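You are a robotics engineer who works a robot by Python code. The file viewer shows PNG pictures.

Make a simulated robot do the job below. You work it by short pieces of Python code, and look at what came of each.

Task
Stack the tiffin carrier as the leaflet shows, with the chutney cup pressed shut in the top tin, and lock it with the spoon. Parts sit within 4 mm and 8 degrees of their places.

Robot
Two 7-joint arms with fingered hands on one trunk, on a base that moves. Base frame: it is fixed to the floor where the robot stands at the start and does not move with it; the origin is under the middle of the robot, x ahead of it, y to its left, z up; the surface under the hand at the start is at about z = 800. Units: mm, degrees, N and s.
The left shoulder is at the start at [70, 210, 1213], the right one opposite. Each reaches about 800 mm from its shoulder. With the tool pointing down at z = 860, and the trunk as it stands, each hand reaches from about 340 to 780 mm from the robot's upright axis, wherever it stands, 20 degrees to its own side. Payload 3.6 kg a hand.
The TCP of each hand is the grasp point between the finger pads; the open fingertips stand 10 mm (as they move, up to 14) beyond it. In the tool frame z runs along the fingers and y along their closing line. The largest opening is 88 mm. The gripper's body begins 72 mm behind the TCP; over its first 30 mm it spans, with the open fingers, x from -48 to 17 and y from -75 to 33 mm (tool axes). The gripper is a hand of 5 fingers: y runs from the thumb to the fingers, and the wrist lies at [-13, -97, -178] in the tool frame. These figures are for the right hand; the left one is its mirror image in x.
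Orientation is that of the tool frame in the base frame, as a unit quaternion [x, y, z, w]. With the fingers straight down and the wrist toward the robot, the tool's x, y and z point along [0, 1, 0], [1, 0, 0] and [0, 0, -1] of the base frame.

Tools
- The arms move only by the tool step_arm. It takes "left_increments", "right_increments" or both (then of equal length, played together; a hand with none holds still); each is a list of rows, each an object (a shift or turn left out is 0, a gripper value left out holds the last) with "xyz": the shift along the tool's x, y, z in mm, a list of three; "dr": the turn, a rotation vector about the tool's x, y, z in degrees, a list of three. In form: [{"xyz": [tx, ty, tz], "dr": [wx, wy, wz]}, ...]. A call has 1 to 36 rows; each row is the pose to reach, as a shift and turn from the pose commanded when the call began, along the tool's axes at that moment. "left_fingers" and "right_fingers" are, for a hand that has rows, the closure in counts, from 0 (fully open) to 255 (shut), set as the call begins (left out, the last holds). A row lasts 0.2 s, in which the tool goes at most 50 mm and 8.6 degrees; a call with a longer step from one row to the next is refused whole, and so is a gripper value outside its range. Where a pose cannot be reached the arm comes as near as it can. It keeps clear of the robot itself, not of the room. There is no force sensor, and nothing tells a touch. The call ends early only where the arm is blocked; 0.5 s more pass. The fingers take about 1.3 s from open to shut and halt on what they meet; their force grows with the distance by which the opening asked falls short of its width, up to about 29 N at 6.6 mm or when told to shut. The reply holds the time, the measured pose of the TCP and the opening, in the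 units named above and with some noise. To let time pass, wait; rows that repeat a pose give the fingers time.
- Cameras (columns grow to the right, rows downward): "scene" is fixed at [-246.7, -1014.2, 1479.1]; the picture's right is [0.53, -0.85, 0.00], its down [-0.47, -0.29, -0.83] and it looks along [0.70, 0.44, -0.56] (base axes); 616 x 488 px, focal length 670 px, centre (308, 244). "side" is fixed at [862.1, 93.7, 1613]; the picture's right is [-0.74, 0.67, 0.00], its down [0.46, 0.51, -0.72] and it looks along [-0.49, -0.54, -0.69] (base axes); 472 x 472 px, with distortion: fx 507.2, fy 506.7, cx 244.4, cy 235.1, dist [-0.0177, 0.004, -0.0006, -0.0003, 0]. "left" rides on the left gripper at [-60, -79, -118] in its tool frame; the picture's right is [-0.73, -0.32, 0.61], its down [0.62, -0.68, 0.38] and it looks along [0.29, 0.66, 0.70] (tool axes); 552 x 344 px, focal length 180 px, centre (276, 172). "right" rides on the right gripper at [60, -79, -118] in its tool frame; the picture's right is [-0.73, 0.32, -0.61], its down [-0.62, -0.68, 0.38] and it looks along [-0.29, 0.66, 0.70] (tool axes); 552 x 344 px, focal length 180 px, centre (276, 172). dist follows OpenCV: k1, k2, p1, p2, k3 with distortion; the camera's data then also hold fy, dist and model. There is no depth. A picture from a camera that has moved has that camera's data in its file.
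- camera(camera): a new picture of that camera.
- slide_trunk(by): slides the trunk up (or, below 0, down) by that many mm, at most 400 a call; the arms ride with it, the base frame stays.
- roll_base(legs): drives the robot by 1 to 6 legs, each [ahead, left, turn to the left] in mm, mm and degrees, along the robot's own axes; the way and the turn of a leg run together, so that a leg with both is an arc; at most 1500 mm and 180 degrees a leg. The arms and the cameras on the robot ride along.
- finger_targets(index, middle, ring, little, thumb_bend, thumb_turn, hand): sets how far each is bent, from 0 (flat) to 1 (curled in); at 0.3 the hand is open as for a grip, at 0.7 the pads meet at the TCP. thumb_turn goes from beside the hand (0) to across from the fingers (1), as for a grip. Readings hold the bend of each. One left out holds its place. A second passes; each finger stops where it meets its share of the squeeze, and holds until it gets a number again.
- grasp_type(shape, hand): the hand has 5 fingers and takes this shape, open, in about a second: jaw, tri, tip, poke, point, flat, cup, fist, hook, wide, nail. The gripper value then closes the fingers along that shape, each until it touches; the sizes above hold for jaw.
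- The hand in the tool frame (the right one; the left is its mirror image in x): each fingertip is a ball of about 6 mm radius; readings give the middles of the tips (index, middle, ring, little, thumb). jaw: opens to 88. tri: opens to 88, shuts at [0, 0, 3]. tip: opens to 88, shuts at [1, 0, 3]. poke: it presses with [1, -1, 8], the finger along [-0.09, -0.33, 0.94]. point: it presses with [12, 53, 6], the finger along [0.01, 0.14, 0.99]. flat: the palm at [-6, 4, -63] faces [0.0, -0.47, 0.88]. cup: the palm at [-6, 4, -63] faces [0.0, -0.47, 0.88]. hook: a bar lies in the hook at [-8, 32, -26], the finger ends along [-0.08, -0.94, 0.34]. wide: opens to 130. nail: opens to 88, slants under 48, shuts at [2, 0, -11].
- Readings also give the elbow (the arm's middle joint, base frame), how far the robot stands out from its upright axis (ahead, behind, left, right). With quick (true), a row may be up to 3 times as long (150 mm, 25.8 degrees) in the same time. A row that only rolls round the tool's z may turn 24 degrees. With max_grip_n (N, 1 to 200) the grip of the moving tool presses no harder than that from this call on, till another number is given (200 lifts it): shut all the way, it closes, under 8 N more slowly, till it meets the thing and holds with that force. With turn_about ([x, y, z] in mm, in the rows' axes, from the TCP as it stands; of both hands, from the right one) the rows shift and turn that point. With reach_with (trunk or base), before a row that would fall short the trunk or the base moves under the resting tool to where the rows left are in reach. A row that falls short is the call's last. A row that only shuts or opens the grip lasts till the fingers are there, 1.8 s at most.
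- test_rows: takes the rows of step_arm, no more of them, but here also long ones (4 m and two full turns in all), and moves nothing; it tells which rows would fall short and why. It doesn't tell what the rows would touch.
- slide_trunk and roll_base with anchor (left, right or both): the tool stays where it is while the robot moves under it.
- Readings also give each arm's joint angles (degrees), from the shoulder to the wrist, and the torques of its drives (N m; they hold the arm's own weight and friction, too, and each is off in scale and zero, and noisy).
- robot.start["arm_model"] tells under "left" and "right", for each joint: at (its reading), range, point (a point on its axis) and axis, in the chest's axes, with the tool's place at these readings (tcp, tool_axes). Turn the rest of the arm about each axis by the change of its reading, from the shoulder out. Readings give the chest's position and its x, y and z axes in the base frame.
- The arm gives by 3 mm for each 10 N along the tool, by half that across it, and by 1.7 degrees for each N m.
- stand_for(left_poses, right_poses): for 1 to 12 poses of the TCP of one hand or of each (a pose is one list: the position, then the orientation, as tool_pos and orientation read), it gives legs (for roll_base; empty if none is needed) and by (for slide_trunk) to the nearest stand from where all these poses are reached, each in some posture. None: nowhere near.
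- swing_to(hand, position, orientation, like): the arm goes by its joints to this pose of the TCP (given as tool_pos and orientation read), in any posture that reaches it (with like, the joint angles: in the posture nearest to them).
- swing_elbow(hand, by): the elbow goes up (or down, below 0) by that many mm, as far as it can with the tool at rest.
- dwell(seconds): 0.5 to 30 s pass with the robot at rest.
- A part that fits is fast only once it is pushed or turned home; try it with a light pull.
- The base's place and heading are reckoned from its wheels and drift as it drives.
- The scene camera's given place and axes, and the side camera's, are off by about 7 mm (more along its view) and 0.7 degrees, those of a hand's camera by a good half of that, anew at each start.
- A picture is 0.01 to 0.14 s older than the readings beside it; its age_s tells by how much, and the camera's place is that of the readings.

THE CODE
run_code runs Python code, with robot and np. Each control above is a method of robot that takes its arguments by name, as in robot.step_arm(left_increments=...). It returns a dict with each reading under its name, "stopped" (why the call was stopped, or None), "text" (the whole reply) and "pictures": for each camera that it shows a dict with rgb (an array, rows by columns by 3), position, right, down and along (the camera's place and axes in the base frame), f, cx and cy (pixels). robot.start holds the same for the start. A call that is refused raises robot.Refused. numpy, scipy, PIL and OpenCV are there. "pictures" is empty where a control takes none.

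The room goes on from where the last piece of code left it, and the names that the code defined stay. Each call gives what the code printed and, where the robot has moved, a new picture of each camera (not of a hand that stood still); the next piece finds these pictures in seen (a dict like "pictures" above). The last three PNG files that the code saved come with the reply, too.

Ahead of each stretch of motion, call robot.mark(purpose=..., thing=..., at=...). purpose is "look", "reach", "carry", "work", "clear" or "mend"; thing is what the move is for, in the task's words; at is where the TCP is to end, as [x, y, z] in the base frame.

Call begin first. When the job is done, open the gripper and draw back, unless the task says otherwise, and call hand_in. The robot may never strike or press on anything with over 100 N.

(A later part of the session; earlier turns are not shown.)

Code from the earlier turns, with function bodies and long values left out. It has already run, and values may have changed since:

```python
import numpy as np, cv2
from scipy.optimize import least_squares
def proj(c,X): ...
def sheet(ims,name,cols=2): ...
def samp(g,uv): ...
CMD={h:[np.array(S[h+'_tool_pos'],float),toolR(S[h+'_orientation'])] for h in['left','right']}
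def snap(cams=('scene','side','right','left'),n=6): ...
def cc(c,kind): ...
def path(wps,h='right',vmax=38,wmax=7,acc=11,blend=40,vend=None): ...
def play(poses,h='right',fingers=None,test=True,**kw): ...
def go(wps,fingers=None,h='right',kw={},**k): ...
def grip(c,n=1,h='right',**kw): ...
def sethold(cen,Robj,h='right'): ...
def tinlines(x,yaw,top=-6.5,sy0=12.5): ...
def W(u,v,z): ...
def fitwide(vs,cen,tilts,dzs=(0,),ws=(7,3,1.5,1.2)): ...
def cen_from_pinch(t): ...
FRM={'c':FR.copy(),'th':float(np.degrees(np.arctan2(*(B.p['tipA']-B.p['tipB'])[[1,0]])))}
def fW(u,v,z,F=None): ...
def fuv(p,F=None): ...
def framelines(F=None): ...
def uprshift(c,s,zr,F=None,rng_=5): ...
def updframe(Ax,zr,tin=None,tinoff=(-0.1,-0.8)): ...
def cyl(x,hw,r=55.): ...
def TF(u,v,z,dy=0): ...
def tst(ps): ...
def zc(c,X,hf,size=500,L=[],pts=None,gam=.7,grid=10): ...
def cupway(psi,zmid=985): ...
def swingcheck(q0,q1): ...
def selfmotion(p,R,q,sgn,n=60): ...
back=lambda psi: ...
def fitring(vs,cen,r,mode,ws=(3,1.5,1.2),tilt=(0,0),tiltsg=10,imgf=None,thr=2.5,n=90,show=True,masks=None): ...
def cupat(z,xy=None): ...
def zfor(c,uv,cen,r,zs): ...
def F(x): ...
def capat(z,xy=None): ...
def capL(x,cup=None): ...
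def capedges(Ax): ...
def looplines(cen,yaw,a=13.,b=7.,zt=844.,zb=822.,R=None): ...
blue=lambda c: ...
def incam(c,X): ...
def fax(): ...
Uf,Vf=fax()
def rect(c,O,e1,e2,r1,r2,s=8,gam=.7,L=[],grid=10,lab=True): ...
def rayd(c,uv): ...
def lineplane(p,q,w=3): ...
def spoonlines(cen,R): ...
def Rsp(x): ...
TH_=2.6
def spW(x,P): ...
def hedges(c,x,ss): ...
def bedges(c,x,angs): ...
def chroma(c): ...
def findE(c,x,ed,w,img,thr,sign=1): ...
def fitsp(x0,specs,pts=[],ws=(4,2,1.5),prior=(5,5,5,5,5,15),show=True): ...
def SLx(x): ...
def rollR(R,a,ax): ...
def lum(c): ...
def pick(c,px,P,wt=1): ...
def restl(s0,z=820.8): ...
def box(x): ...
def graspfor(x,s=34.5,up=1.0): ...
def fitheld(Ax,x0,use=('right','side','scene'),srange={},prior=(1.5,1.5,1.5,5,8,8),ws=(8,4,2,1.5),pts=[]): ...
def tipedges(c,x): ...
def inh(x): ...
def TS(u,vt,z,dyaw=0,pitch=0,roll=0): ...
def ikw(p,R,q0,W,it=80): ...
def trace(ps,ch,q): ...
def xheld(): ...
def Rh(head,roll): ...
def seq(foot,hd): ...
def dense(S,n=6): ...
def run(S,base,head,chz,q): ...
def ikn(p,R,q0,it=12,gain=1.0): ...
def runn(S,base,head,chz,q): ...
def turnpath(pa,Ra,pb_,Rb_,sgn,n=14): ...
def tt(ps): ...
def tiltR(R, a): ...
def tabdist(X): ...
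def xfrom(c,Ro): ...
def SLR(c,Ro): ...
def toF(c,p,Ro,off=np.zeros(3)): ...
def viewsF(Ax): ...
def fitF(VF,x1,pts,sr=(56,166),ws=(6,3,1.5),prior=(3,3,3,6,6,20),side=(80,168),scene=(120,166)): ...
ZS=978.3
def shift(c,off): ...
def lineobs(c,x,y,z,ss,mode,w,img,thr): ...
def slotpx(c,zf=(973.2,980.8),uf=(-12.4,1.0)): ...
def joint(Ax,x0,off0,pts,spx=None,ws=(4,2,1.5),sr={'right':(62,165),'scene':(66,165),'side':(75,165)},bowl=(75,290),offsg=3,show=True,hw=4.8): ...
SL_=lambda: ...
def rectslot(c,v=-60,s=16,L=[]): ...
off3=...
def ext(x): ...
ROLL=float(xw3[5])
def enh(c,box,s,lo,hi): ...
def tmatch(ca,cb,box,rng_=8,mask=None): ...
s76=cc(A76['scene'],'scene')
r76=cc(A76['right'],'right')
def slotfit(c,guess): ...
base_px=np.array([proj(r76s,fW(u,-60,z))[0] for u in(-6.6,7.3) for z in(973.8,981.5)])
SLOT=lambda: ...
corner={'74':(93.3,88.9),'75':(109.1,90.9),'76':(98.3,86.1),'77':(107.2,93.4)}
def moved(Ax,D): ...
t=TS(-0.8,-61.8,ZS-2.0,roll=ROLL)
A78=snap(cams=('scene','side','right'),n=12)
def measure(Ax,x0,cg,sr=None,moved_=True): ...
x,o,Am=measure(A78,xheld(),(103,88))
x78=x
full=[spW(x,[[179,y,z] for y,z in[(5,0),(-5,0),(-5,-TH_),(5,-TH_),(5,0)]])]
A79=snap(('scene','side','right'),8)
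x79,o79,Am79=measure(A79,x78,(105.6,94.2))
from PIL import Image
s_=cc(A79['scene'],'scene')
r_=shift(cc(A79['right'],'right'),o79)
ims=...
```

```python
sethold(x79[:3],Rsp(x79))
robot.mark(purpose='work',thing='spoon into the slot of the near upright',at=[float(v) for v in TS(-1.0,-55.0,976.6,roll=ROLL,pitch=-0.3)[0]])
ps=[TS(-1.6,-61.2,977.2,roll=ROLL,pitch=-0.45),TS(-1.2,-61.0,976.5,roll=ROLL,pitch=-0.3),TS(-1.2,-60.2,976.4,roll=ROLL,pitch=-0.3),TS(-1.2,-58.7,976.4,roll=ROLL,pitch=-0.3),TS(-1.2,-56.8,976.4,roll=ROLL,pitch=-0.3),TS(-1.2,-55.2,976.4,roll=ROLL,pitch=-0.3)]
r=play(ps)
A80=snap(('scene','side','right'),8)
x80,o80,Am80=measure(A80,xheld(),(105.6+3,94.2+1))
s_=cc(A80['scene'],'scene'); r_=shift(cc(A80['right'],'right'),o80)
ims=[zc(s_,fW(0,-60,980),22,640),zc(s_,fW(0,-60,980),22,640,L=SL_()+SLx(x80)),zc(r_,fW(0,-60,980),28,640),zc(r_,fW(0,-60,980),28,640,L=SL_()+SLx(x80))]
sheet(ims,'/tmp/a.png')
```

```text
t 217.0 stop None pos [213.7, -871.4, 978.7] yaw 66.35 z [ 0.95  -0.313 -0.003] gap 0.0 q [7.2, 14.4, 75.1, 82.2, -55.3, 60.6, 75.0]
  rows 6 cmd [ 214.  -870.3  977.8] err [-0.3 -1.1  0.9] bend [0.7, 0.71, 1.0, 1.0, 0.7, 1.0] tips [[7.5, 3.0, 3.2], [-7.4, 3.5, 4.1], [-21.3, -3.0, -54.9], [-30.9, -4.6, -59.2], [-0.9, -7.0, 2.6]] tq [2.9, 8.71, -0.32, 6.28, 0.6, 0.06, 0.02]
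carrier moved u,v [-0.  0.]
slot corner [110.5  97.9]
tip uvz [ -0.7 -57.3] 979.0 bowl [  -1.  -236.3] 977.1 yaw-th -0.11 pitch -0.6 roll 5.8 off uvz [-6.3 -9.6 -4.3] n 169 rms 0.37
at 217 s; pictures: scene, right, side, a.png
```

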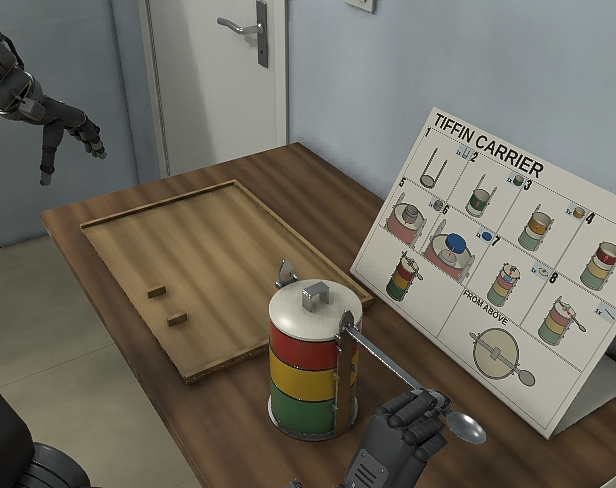

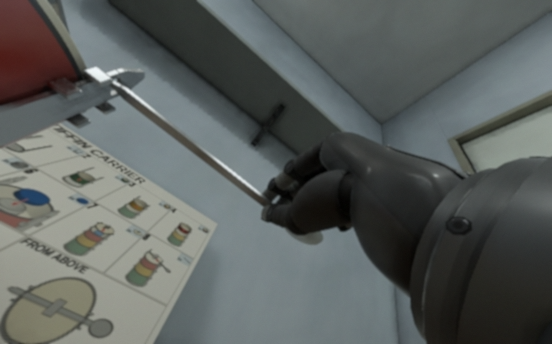

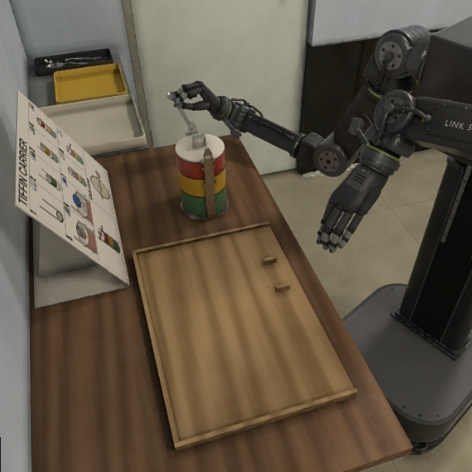

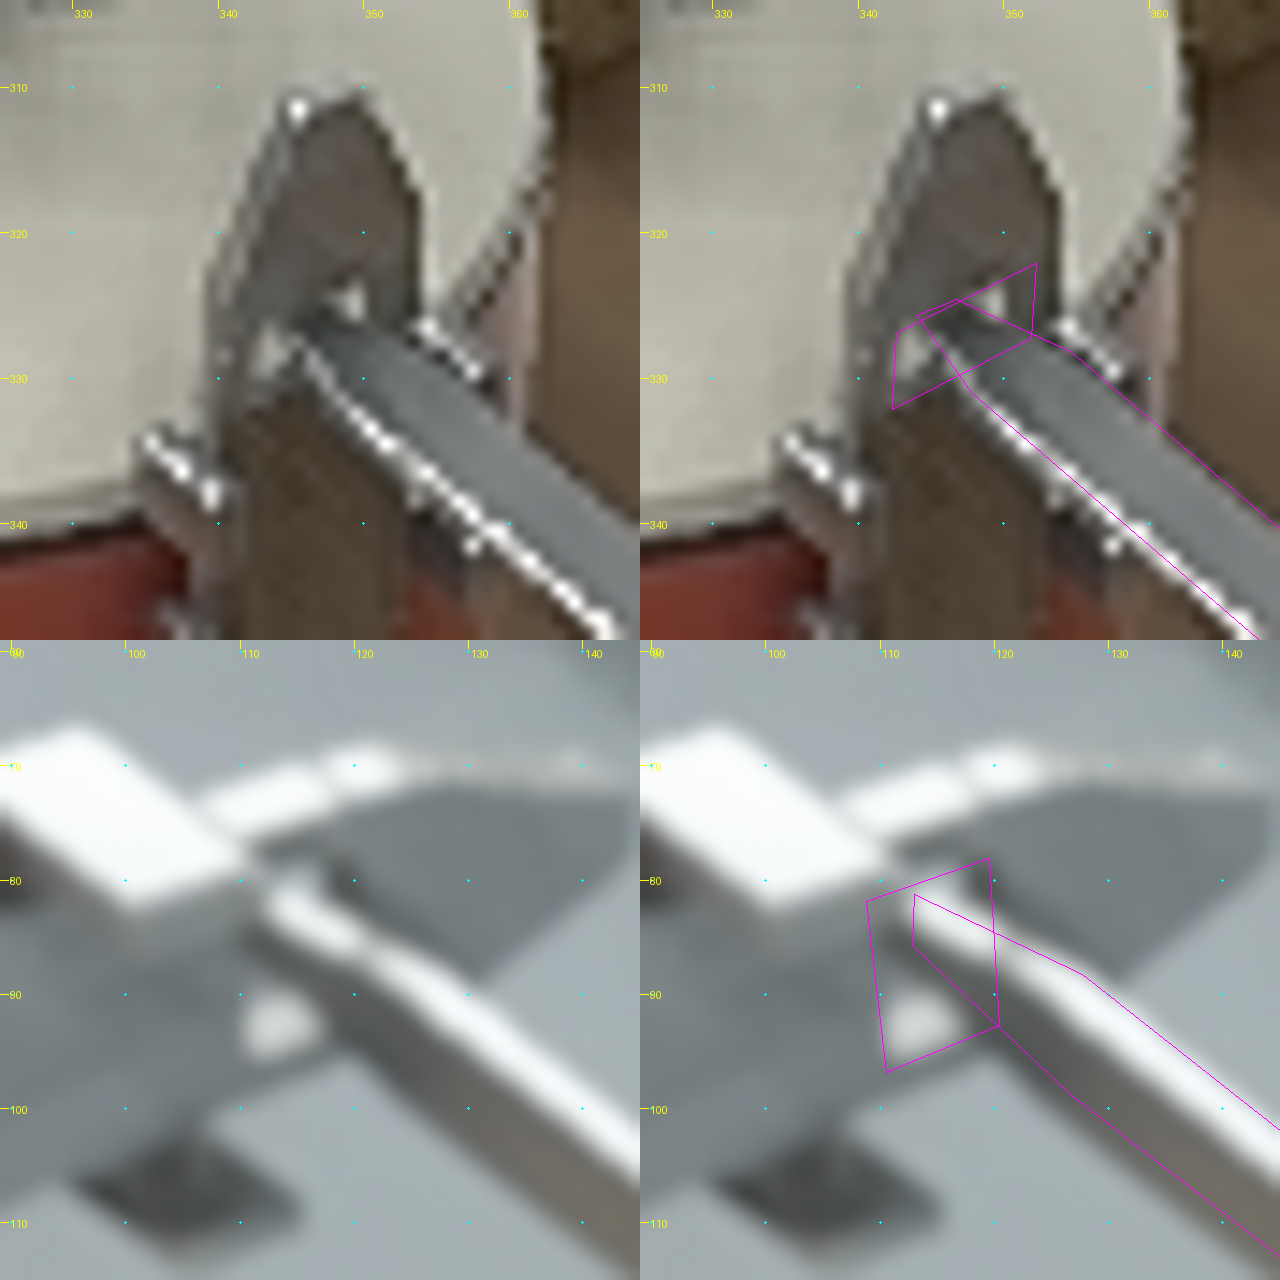

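```python
sethold(x80[:3],Rsp(x80))
T=TS(-0.2,49,978.0,roll=4.5,pitch=0)
robot.mark(purpose='work',thing='spoon through the loop of the lid',at=[float(v) for v in T[0]])
ps=path([TS(-0.5,-45,978.2,roll=5.3,pitch=-0.2)+(6,),T+(12,)],acc=3,blend=6)
print(len(ps)); r=play(ps)
A81=snap(('scene','side','right'),8)
s_=cc(A81['scene'],'scene'); d_=cc(A81['side'],'side')
print(tmatch(s76,s_,(337,307,356,321)))
xh=xheld()
def SLA(): 
    return [np.array([fW(a,57,z) for a,z in((-6.95,974.45),(6.95,974.45),(6.95,982.15),(-6.95,982.15),(-6.95,974.45))])]
ims=[zc(s_,fW(0,52,980),22,640),zc(s_,fW(0,52,980),22,640,L=SLA()+SLx(xh)),zc(s_,fW(0,-30,980),80,640,L=SL_()+SLA()+SLx(xh)),zc(d_,fW(0,0,980),45,640)]
sheet(ims,'/tmp/a.png')
```

```text
13
t 219.9 stop None pos [251.4, -771.5, 978.3] yaw 88.57 z [ 0.953 -0.304  0.013] gap 0.0 q [7.1, -1.5, 68.0, 99.2, -57.9, 54.7, 71.1]
  rows 13 cmd [ 253.  -771.4  978.2] err [-1.6 -0.1  0.1] bend [0.7, 0.71, 1.0, 1.0, 0.7, 1.0] tips [[7.1, 5.2, 2.7], [-7.4, 3.5, 4.1], [-21.3, -3.0, -54.9], [-30.9, -4.6, -59.2], [-1.1, -6.2, 2.3]] tq [3.63, 5.65, -0.97, 5.85, 0.47, 0.14, -0.02]
[-0.0869862  -0.18193056]
at 220 s; pictures: scene, right, side, a.png
```

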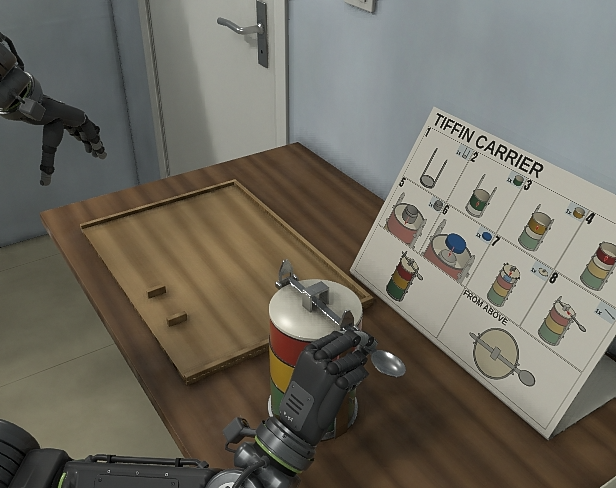

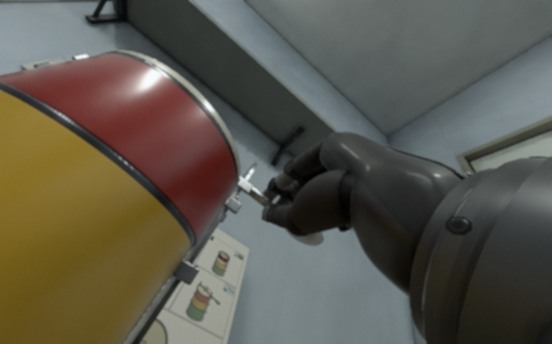

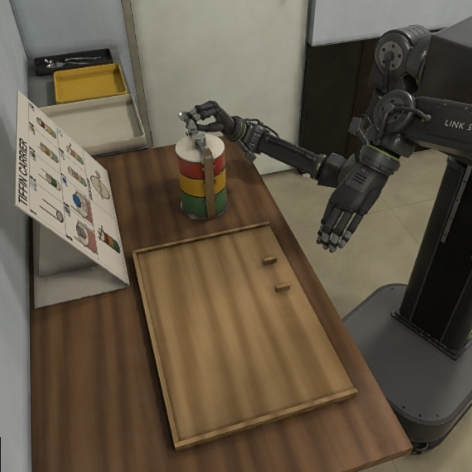

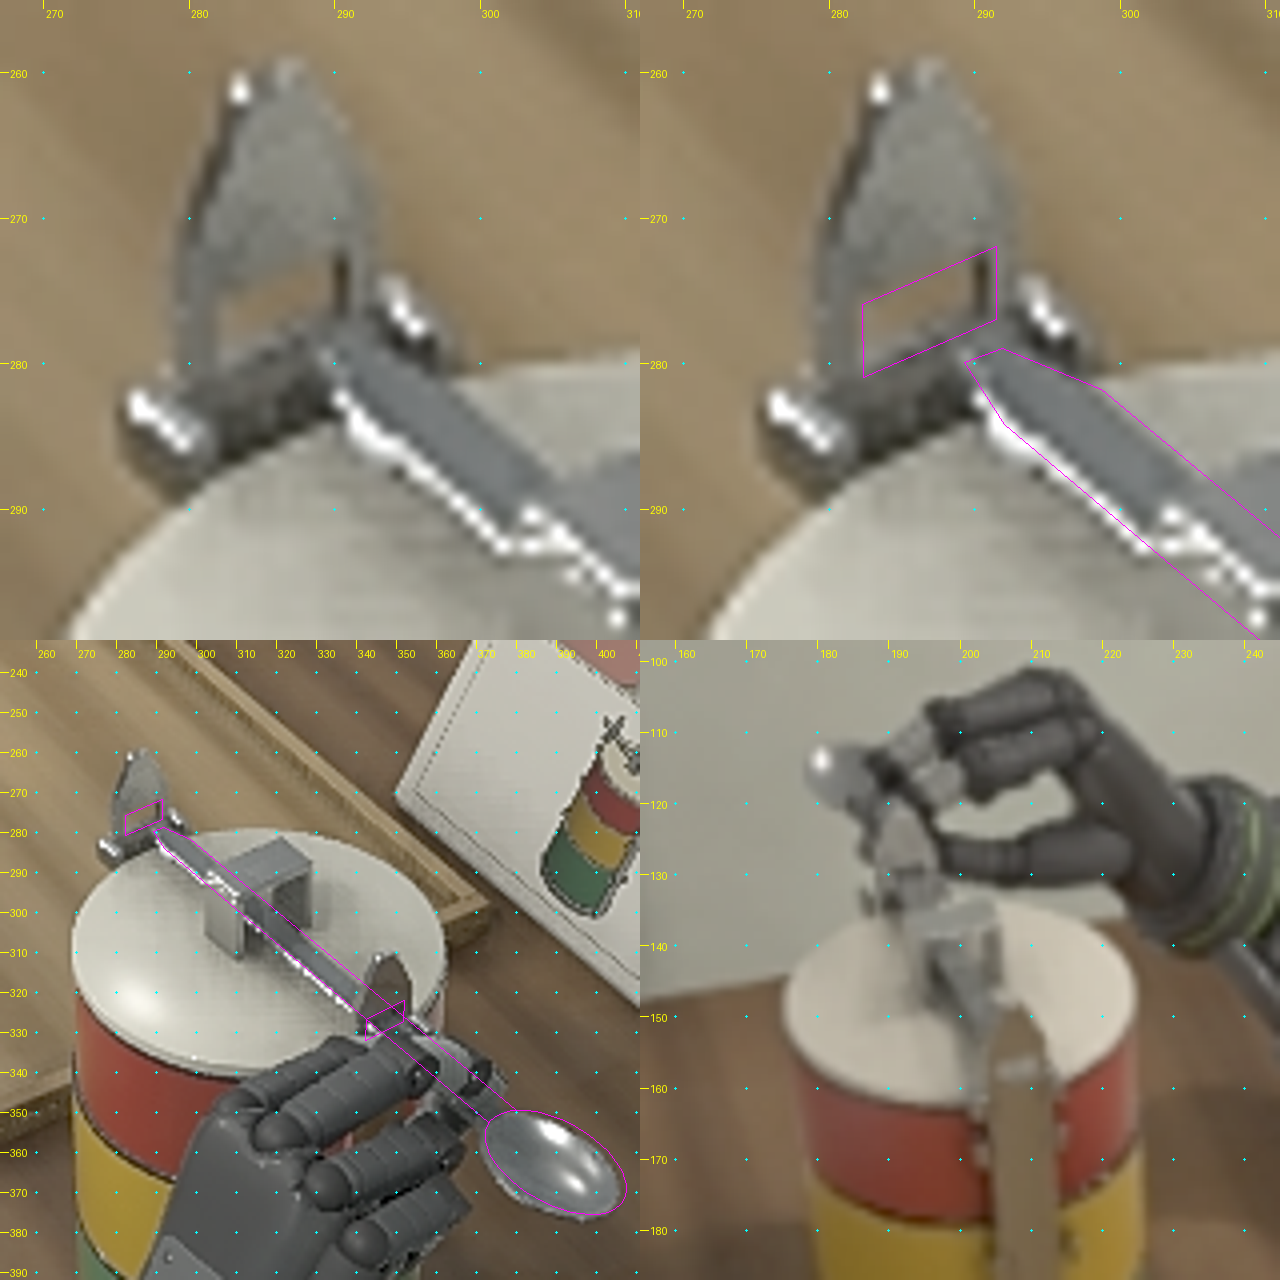

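```python
A81=snap(('scene','side','right'),14)
s_=cc(A81['scene'],'scene'); d_=cc(A81['side'],'side'); r_=cc(A81['right'],'right')
ims=[zc(d_,fW(0,20,980),20,640),zc(d_,fW(0,20,980),20,640,L=SLA()+SLx(xh)+SL_()),zc(shift(r_,o80),fW(0,-70,980),28,640),zc(shift(r_,o80),fW(0,-70,980),28,640,L=SL_()+SLx(xh))]
sheet(ims,'/tmp/a.png')
for e,n in((Uf,'u'),(Vf,'v'),(np.array([0,0,1.]),'z')):
    print(n,(proj(s_,fW(0,52,978)+e)[0]-proj(s_,fW(0,52,978))[0]).round(2),(proj(d_,fW(0,52,978)+e)[0]-proj(d_,fW(0,52,978))[0]).round(2))
```

```text
u [ 0.66 -0.29] [-0.44  0.1 ]
v [-0.47 -0.4 ] [0.14 0.25]
z [-0.01 -0.65] [-0.02 -0.38]
at 220 s; pictures: a.png
```

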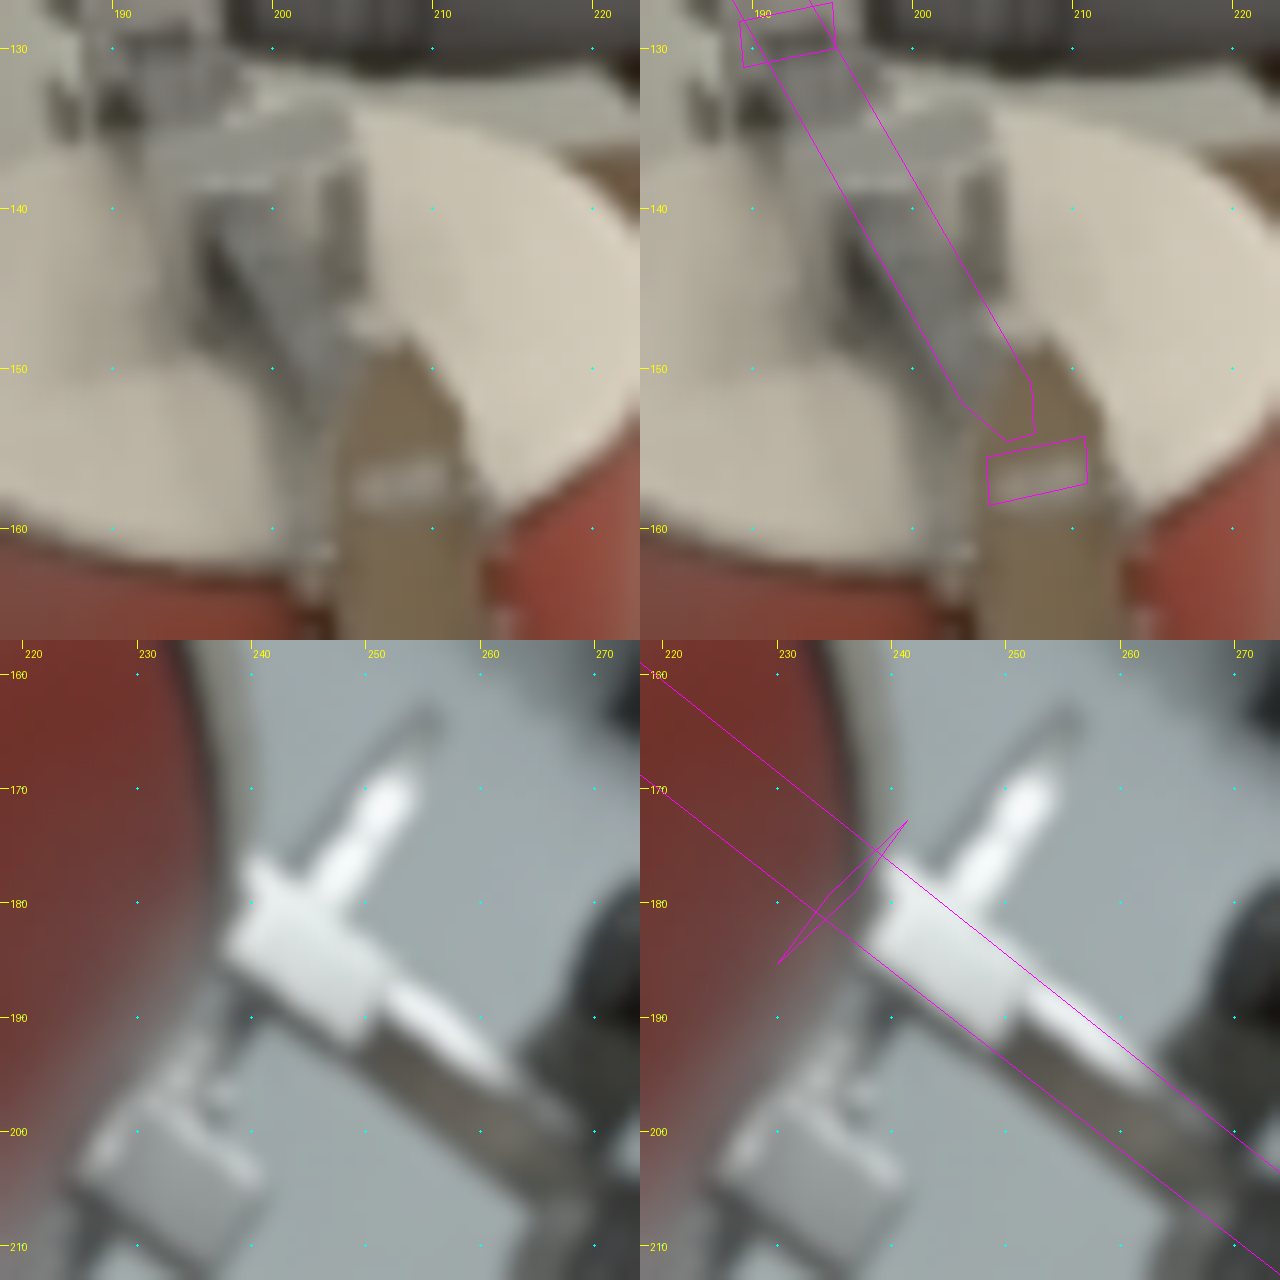

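```python
def fit2(Ax,x0,ssc,ssd,bowl=(75,345),ws=(2.5,1.5,1.2),sg=(4,4,4,3,3,4),tip=True):
    c=cc(Ax['scene'],'scene'); d=cc(Ax['side'],'side'); x=np.array(x0,float)
    for w in ws:
        E=[]
        E+=[(c,)+e+(1,) for e in lineobs(c,x,-4.8,0,ssc,'in',w*.7,lum(c),4)]
        E+=[(c,)+e+(.7,) for e in lineobs(c,x,4.8,-.3,ssc,'ridge',w*.7,lum(c),8)]
        if bowl: E+=[e+(1,) for e in findE(c,x,bedges(c,x,np.arange(*bowl,8)),w*.8,lum(c),4,1)]
        if len(ssd): E+=[e+(1,) for e in findE(d,x,hedges(d,x,ssd),max(1,w*.5),lum(d),3,0)]
        F=lambda x:np.r_[[wt*n@(proj(k,spW(x,[P]))[0]-u) for k,P,n,u,wt in E],(x-x0)/np.array(sg)]
        f=least_squares(F,x,loss='soft_l1',f_scale=.5); x=f.x
    t=spW(x,[[179,0,-1.3]])[0]; b=spW(x,[[0,0,-1.3]])[0]
    print('tip uvz',fuv(t).round(1),t[2].round(1),'bowl',fuv(b).round(1),b[2].round(1),'yaw-th',(x[3]-FRM['th']).round(2),'pitch',x[4].round(2),'roll',x[5].round(1),'n',len(E),'rms',np.sqrt(np.mean(f.fun**2)).round(2))
    return x,E
x81,E=fit2(A81,xh,np.r_[84:122:3,156:170:2],np.r_[150:166:3])
x81b,E2=fit2(A81,xh,np.r_[84:122:3,156:170:2],[])
ims=[zc(s_,fW(0,48,980),16,640,L=SLA()+SLx(x81),gam=1),zc(s_,fW(0,-30,980),28,640,L=SLA()+SLx(x81)+SL_(),gam=1),zc(s_,spW(x81,[[0,0,0]])[0],24,640,L=SLx(x81),gam=1),zc(d_,fW(0,30,980),14,640,L=SLA()+SLx(x81),gam=1.2)]
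sheet(ims,'/tmp/a.png')
```

```text
tip uvz [ 0.8 49.1] 979.1 bowl [  -2.9 -129.9] 978.3 yaw-th -1.18 pitch -0.26 roll 2.7 n 74 rms 0.39
tip uvz [ 2.4 49.5] 976.7 bowl [  -2.4 -129.5] 977.6 yaw-th -1.52 pitch 0.29 roll 2.6 n 62 rms 0.38
at 220 s; pictures: a.png
```

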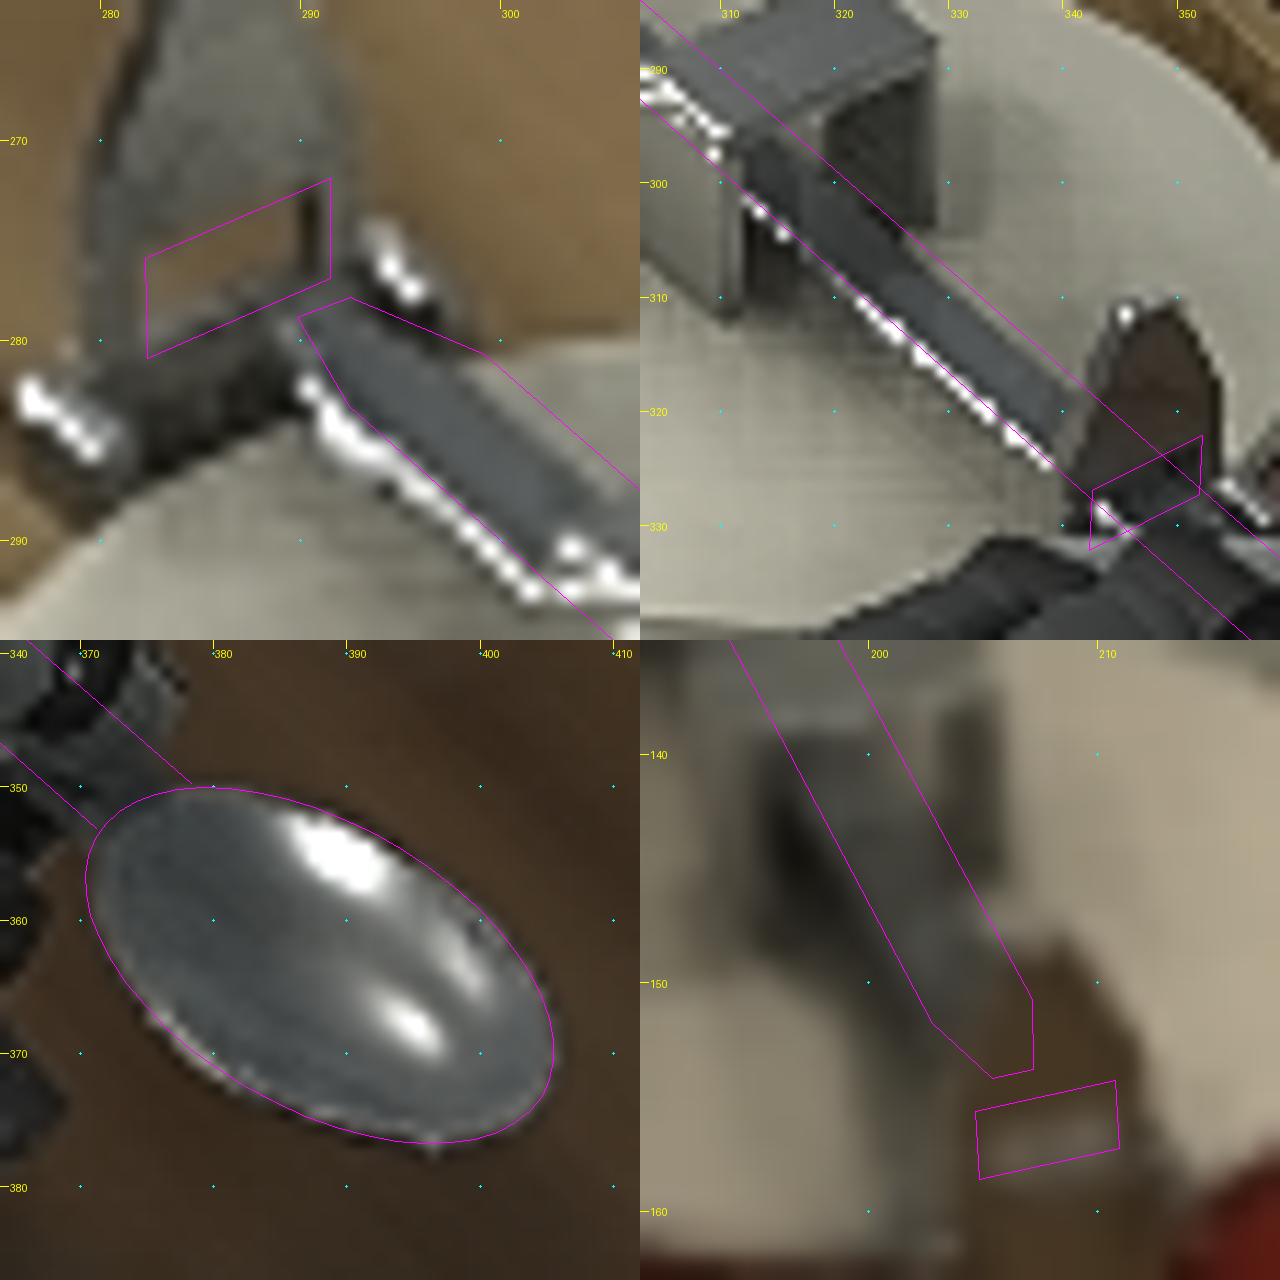

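```python
def fit2(Ax,x0,ssc,ssd,bowl=(75,345),ws=(2.5,1.5,1.2),sg=(4,4,4,3,3,3),pts=[]):
    c=cc(Ax['scene'],'scene'); d=cc(Ax['side'],'side'); x=np.array(x0,float)
    for w in ws:
        E=[]
        E+=[(c,)+e+(1,) for e in lineobs(c,x,-4.8,0,ssc,'out',w*.7,lum(c),4)]
        E+=[(c,)+e+(.7,) for e in lineobs(c,x,4.8,-.3,ssc,'ridge',w*.7,lum(c),8)]
        if bowl: E+=[e+(1,) for e in findE(c,x,bedges(c,x,np.arange(*bowl,8)),w*.8,lum(c),4,1)]
        if len(ssd): E+=[e+(1,) for e in findE(d,x,hedges(d,x,ssd),max(1,w*.5),lum(d),3,0)]
        F=lambda x:np.r_[[wt*n@(proj(k,spW(x,[P]))[0]-u) for k,P,n,u,wt in E],np.concatenate([np.zeros(0)]+[wt*(proj(c,spW(x,[P]))[0]-np.array(u)) for P,u,wt in pts]),(x-x0)/np.array(sg)]
        f=least_squares(F,x,loss='soft_l1',f_scale=.5); x=f.x
    t=spW(x,[[179,0,-1.3]])[0]; b=spW(x,[[0,0,-1.3]])[0]
    print('tip uvz',fuv(t).round(1),t[2].round(1),'bowl',fuv(b).round(1),b[2].round(1),'yaw-th',(x[3]-FRM['th']).round(2),'pitch',x[4].round(2),'roll',x[5].round(1),'n',len(E),'rms',np.sqrt(np.mean(f.fun**2)).round(2))
    return x,E
x81,E=fit2(A81,xh,np.r_[88:112:2,154:169:2],np.r_[152:166:3])
x81b,E2=fit2(A81,xh,np.r_[88:112:2,154:169:2],[])
ims=[zc(s_,fW(0,48,980),16,640,L=SLA()+SLx(x81),gam=1),zc(s_,fW(0,-30,980),28,640,L=SLA()+SLx(x81)+SL_(),gam=1),zc(s_,fW(0,48,980),16,640,gam=.8),zc(d_,fW(0,30,980),14,640,L=SLA()+SLx(x81),gam=.8)]
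sheet(ims,'/tmp/a.png')
```

```text
tip uvz [ 0.  49.5] 977.6 bowl [  -2.4 -129.5] 977.7 yaw-th -0.76 pitch 0.02 roll 4.5 n 82 rms 0.28
tip uvz [ 0.5 49.6] 977.0 bowl [  -2.2 -129.4] 977.5 yaw-th -0.87 pitch 0.14 roll 4.5 n 71 rms 0.26
at 220 s; pictures: a.png
```

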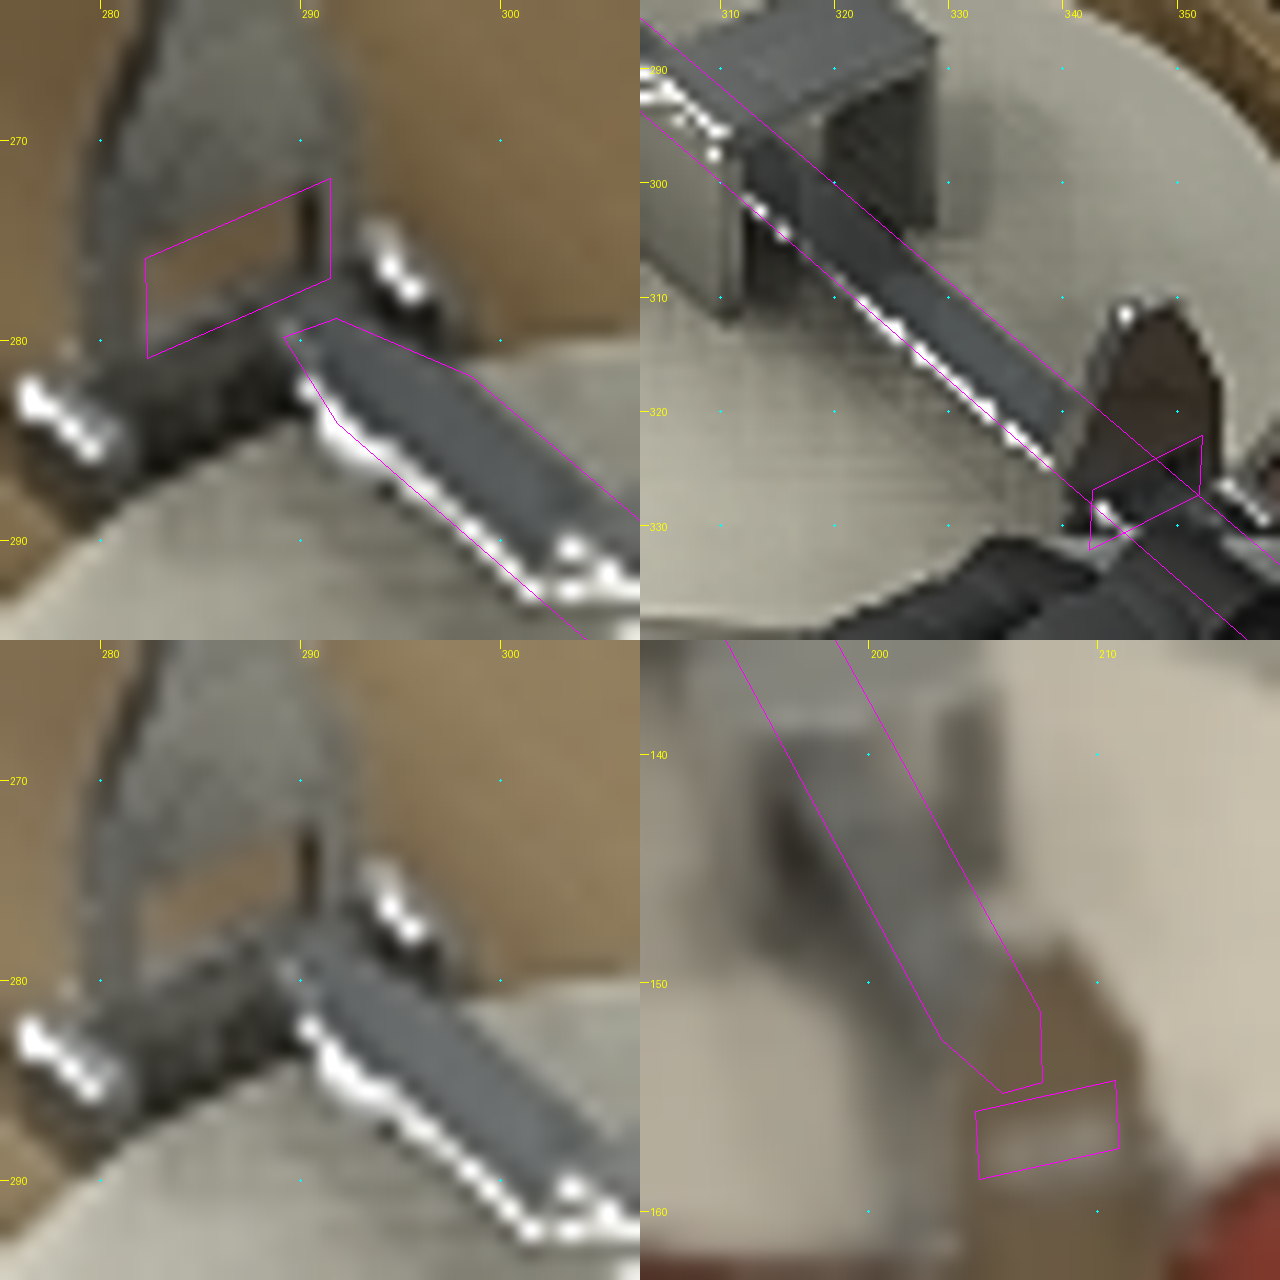

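```python
p0,R0=CMD['right']; Z=np.array([0,0,1.])
tg=p0+Vf*11.5+Z*0.4+Uf*0.2
robot.mark(purpose='work',thing='spoon into the slot of the far upright',at=[float(v) for v in tg])
r=play([(p0+(tg-p0)*k,R0) for k in (.2,.5,.8,1)])
A82=snap(('scene','side','right'),10)
s_=cc(A82['scene'],'scene'); d_=cc(A82['side'],'side')
s81=cc(A81['scene'],'scene')
print('A shift',tmatch(s81,s_,(277,257,294,271)),'B',tmatch(s81,s_,(339,308,356,319)))
xg=x81.copy(); xg[:3]+=tg-p0
x82,E=fit2(A82,xg,np.r_[78:100:2,144:160:2],np.r_[140:156:3])
ims=[zc(s_,fW(0,52,980),16,640,L=SLA()+SLx(x82),gam=1),zc(s_,fW(0,52,980),16,640,gam=.8),zc(cc(A82['right'],'right'),fW(5,-70,985),40,640),zc(d_,fW(0,50,980),14,640,gam=.8)]
sheet(ims,'/tmp/a.png')
```

```text
t 221.0 stop None pos [256.1, -761.2, 979.4] yaw 89.52 z [ 0.952 -0.307  0.014] gap 0.0 q [3.5, -1.4, 63.6, 100.8, -53.5, 50.7, 67.9]
  rows 4 cmd [ 257.3 -760.8  978.6] err [-1.2 -0.4  0.8] bend [0.7, 0.71, 1.0, 1.0, 0.7, 1.0] tips [[7.1, 5.2, 2.7], [-7.4, 3.5, 4.1], [-21.3, -3.0, -54.9], [-30.9, -4.6, -59.2], [-1.1, -6.2, 2.3]] tq [3.46, 5.76, -0.65, 6.21, 0.56, 0.13, -0.04]
A shift [-0.03964211  0.0178676 ] B [-0.03743952 -0.10936803]
tip uvz [-0.5 60.8] 976.4 bowl [  -2.  -118.1] 978.7 yaw-th -0.46 pitch 0.75 roll 4.2 n 81 rms 0.29
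at 221 s; pictures: scene, right, side, a.png
```

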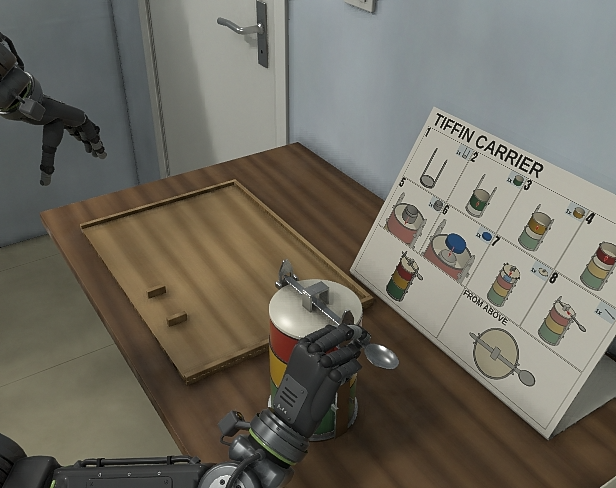

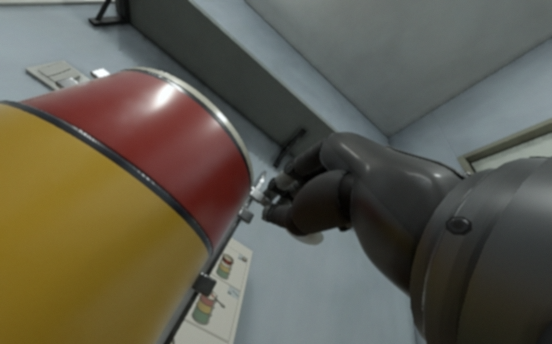

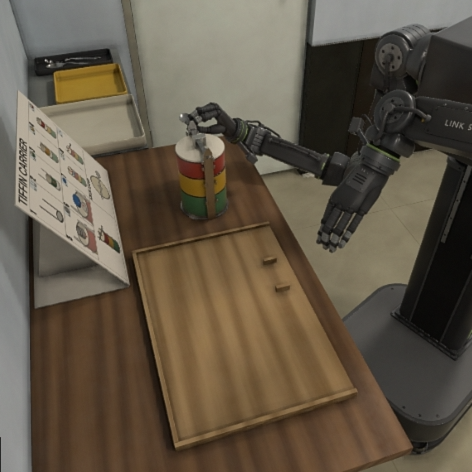

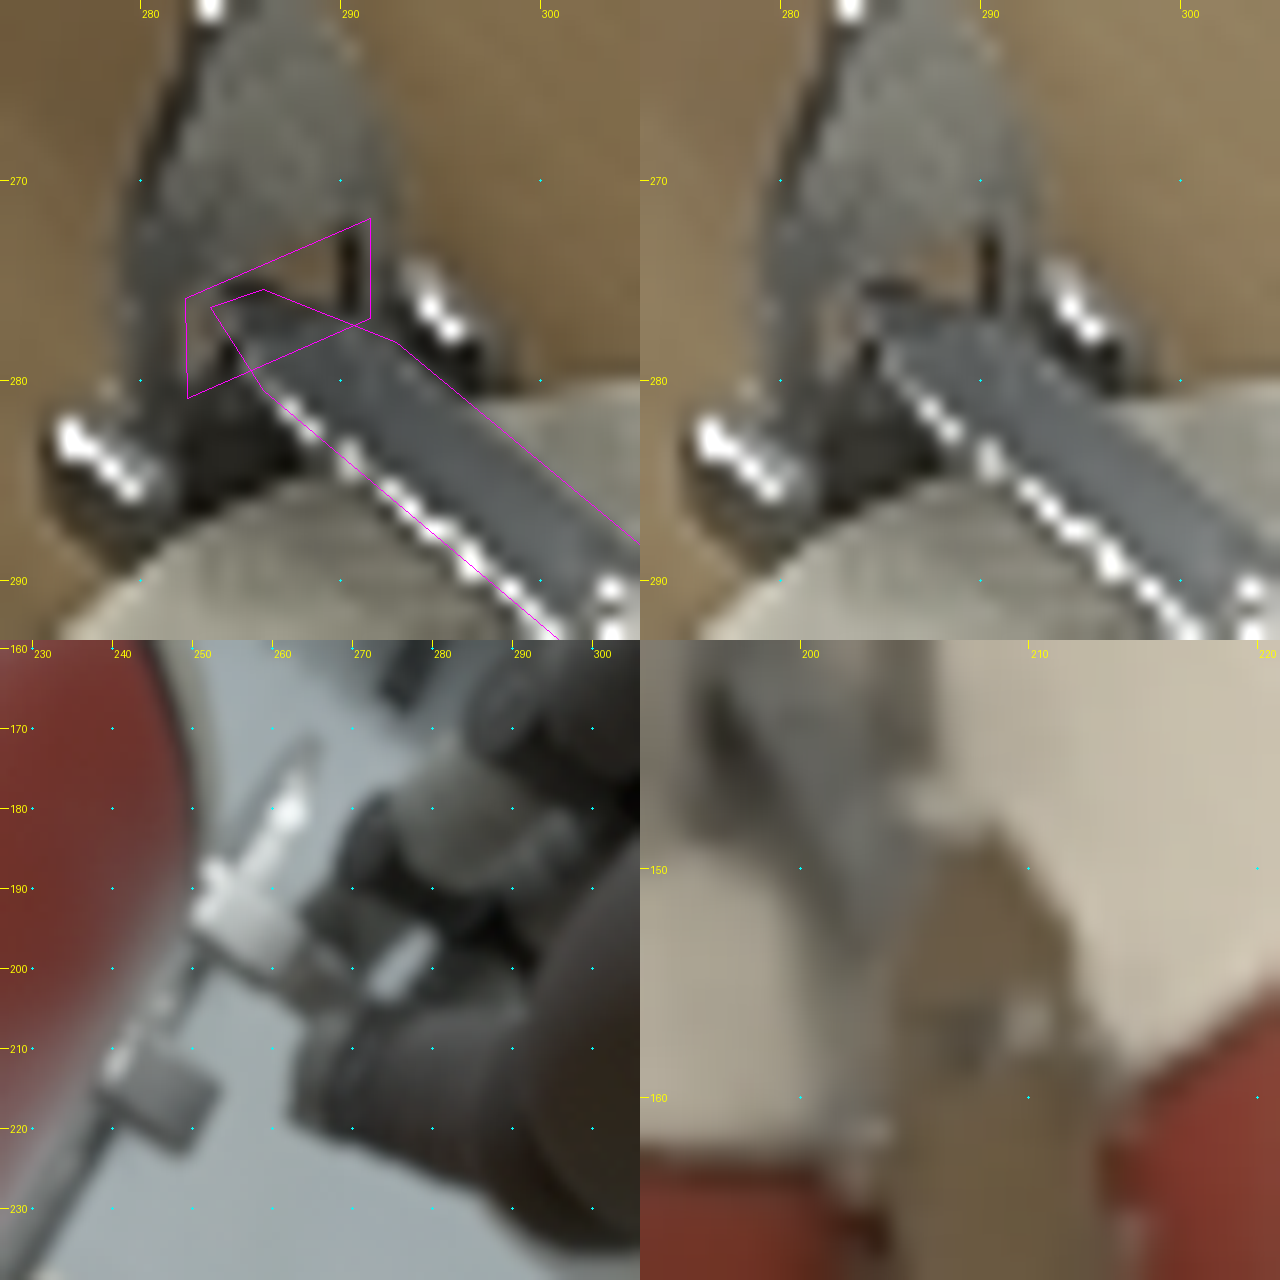

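```python
p0,R0=CMD['right']
tg=p0+Vf*2.8-Z*0.8
robot.mark(purpose='work',thing='spoon through the slot of the far upright',at=[float(v) for v in tg])
r=play([(p0+(tg-p0)*k,R0) for k in (.6,1)])
robot.mark(purpose='clear',thing='spoon',at=[float(v) for v in tg])
r=grip(172,1)
A83=snap(('scene','side','right'),10)
s_=cc(A83['scene'],'scene'); d_=cc(A83['side'],'side')
print('A shift',tmatch(s81,s_,(277,257,294,271)),'B',tmatch(s81,s_,(339,308,356,319)))
xg=x82.copy(); xg[:3]+=Vf*2.8-Z*2.5; xg[4]=0; xg[5]=0
x83,E=fit2(A83,xg,np.r_[76:97:2,142:160:2],np.r_[138:153:3],ws=(4,2,1.2))
ims=[zc(s_,fW(0,52,980),16,640,L=SLA()+SLx(x83),gam=1),zc(s_,fW(0,-50,980),70,640,gam=.8,L=SLx(x83)),zc(cc(A83['right'],'right'),fW(5,-90,985),70,640),zc(d_,fW(0,-30,980),40,640,gam=.8)]
sheet(ims,'/tmp/a.png')
```

```text
t 222.0 stop None pos [258.9, -758.4, 978.4] yaw 89.84 z [ 0.951 -0.309  0.014] gap 0.0 q [2.3, -1.3, 62.1, 101.0, -51.5, 49.5, 66.3]
  rows 2 cmd [ 258.3 -758.2  977.8] err [ 0.6 -0.2  0.6] bend [0.7, 0.71, 1.0, 1.0, 0.7, 1.0] tips [[7.1, 5.2, 2.7], [-7.4, 3.5, 4.1], [-21.3, -3.0, -54.9], [-30.9, -4.6, -59.2], [-1.1, -6.2, 2.3]] tq [2.84, 4.79, -0.66, 5.79, 0.41, 0.23, -0.05]
t 223.7 stop None pos [258.9, -758.3, 978.2] yaw 88.57 z [ 0.953 -0.304  0.013] gap 28.8 q [2.3, -1.3, 62.1, 101.0, -51.5, 49.5, 66.3]
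  rows 1 cmd [ 258.3 -758.2  977.8] err [ 0.6 -0.1  0.4] bend [0.57, 0.57, 0.96, 0.97, 0.57, 1.0] tips [[7.4, 20.0, 4.1], [-6.7, 20.4, 3.4], [-20.2, -5.4, -48.1], [-30.5, -6.9, -53.0], [-0.6, -21.0, 1.6]] tq [3.47, 5.02, -0.35, 5.93, 0.47, 0.19, -0.01]
A shift [ 0.04693951 -0.06407285] B [-7.33376004 -0.65314666]
tip uvz [-0.6 63.8] 979.4 bowl [  -1.9 -115.1] 976.5 yaw-th -0.42 pitch -0.94 roll 2.0 n 69 rms 0.27
at 224 s; pictures: scene, right, side, a.png
```

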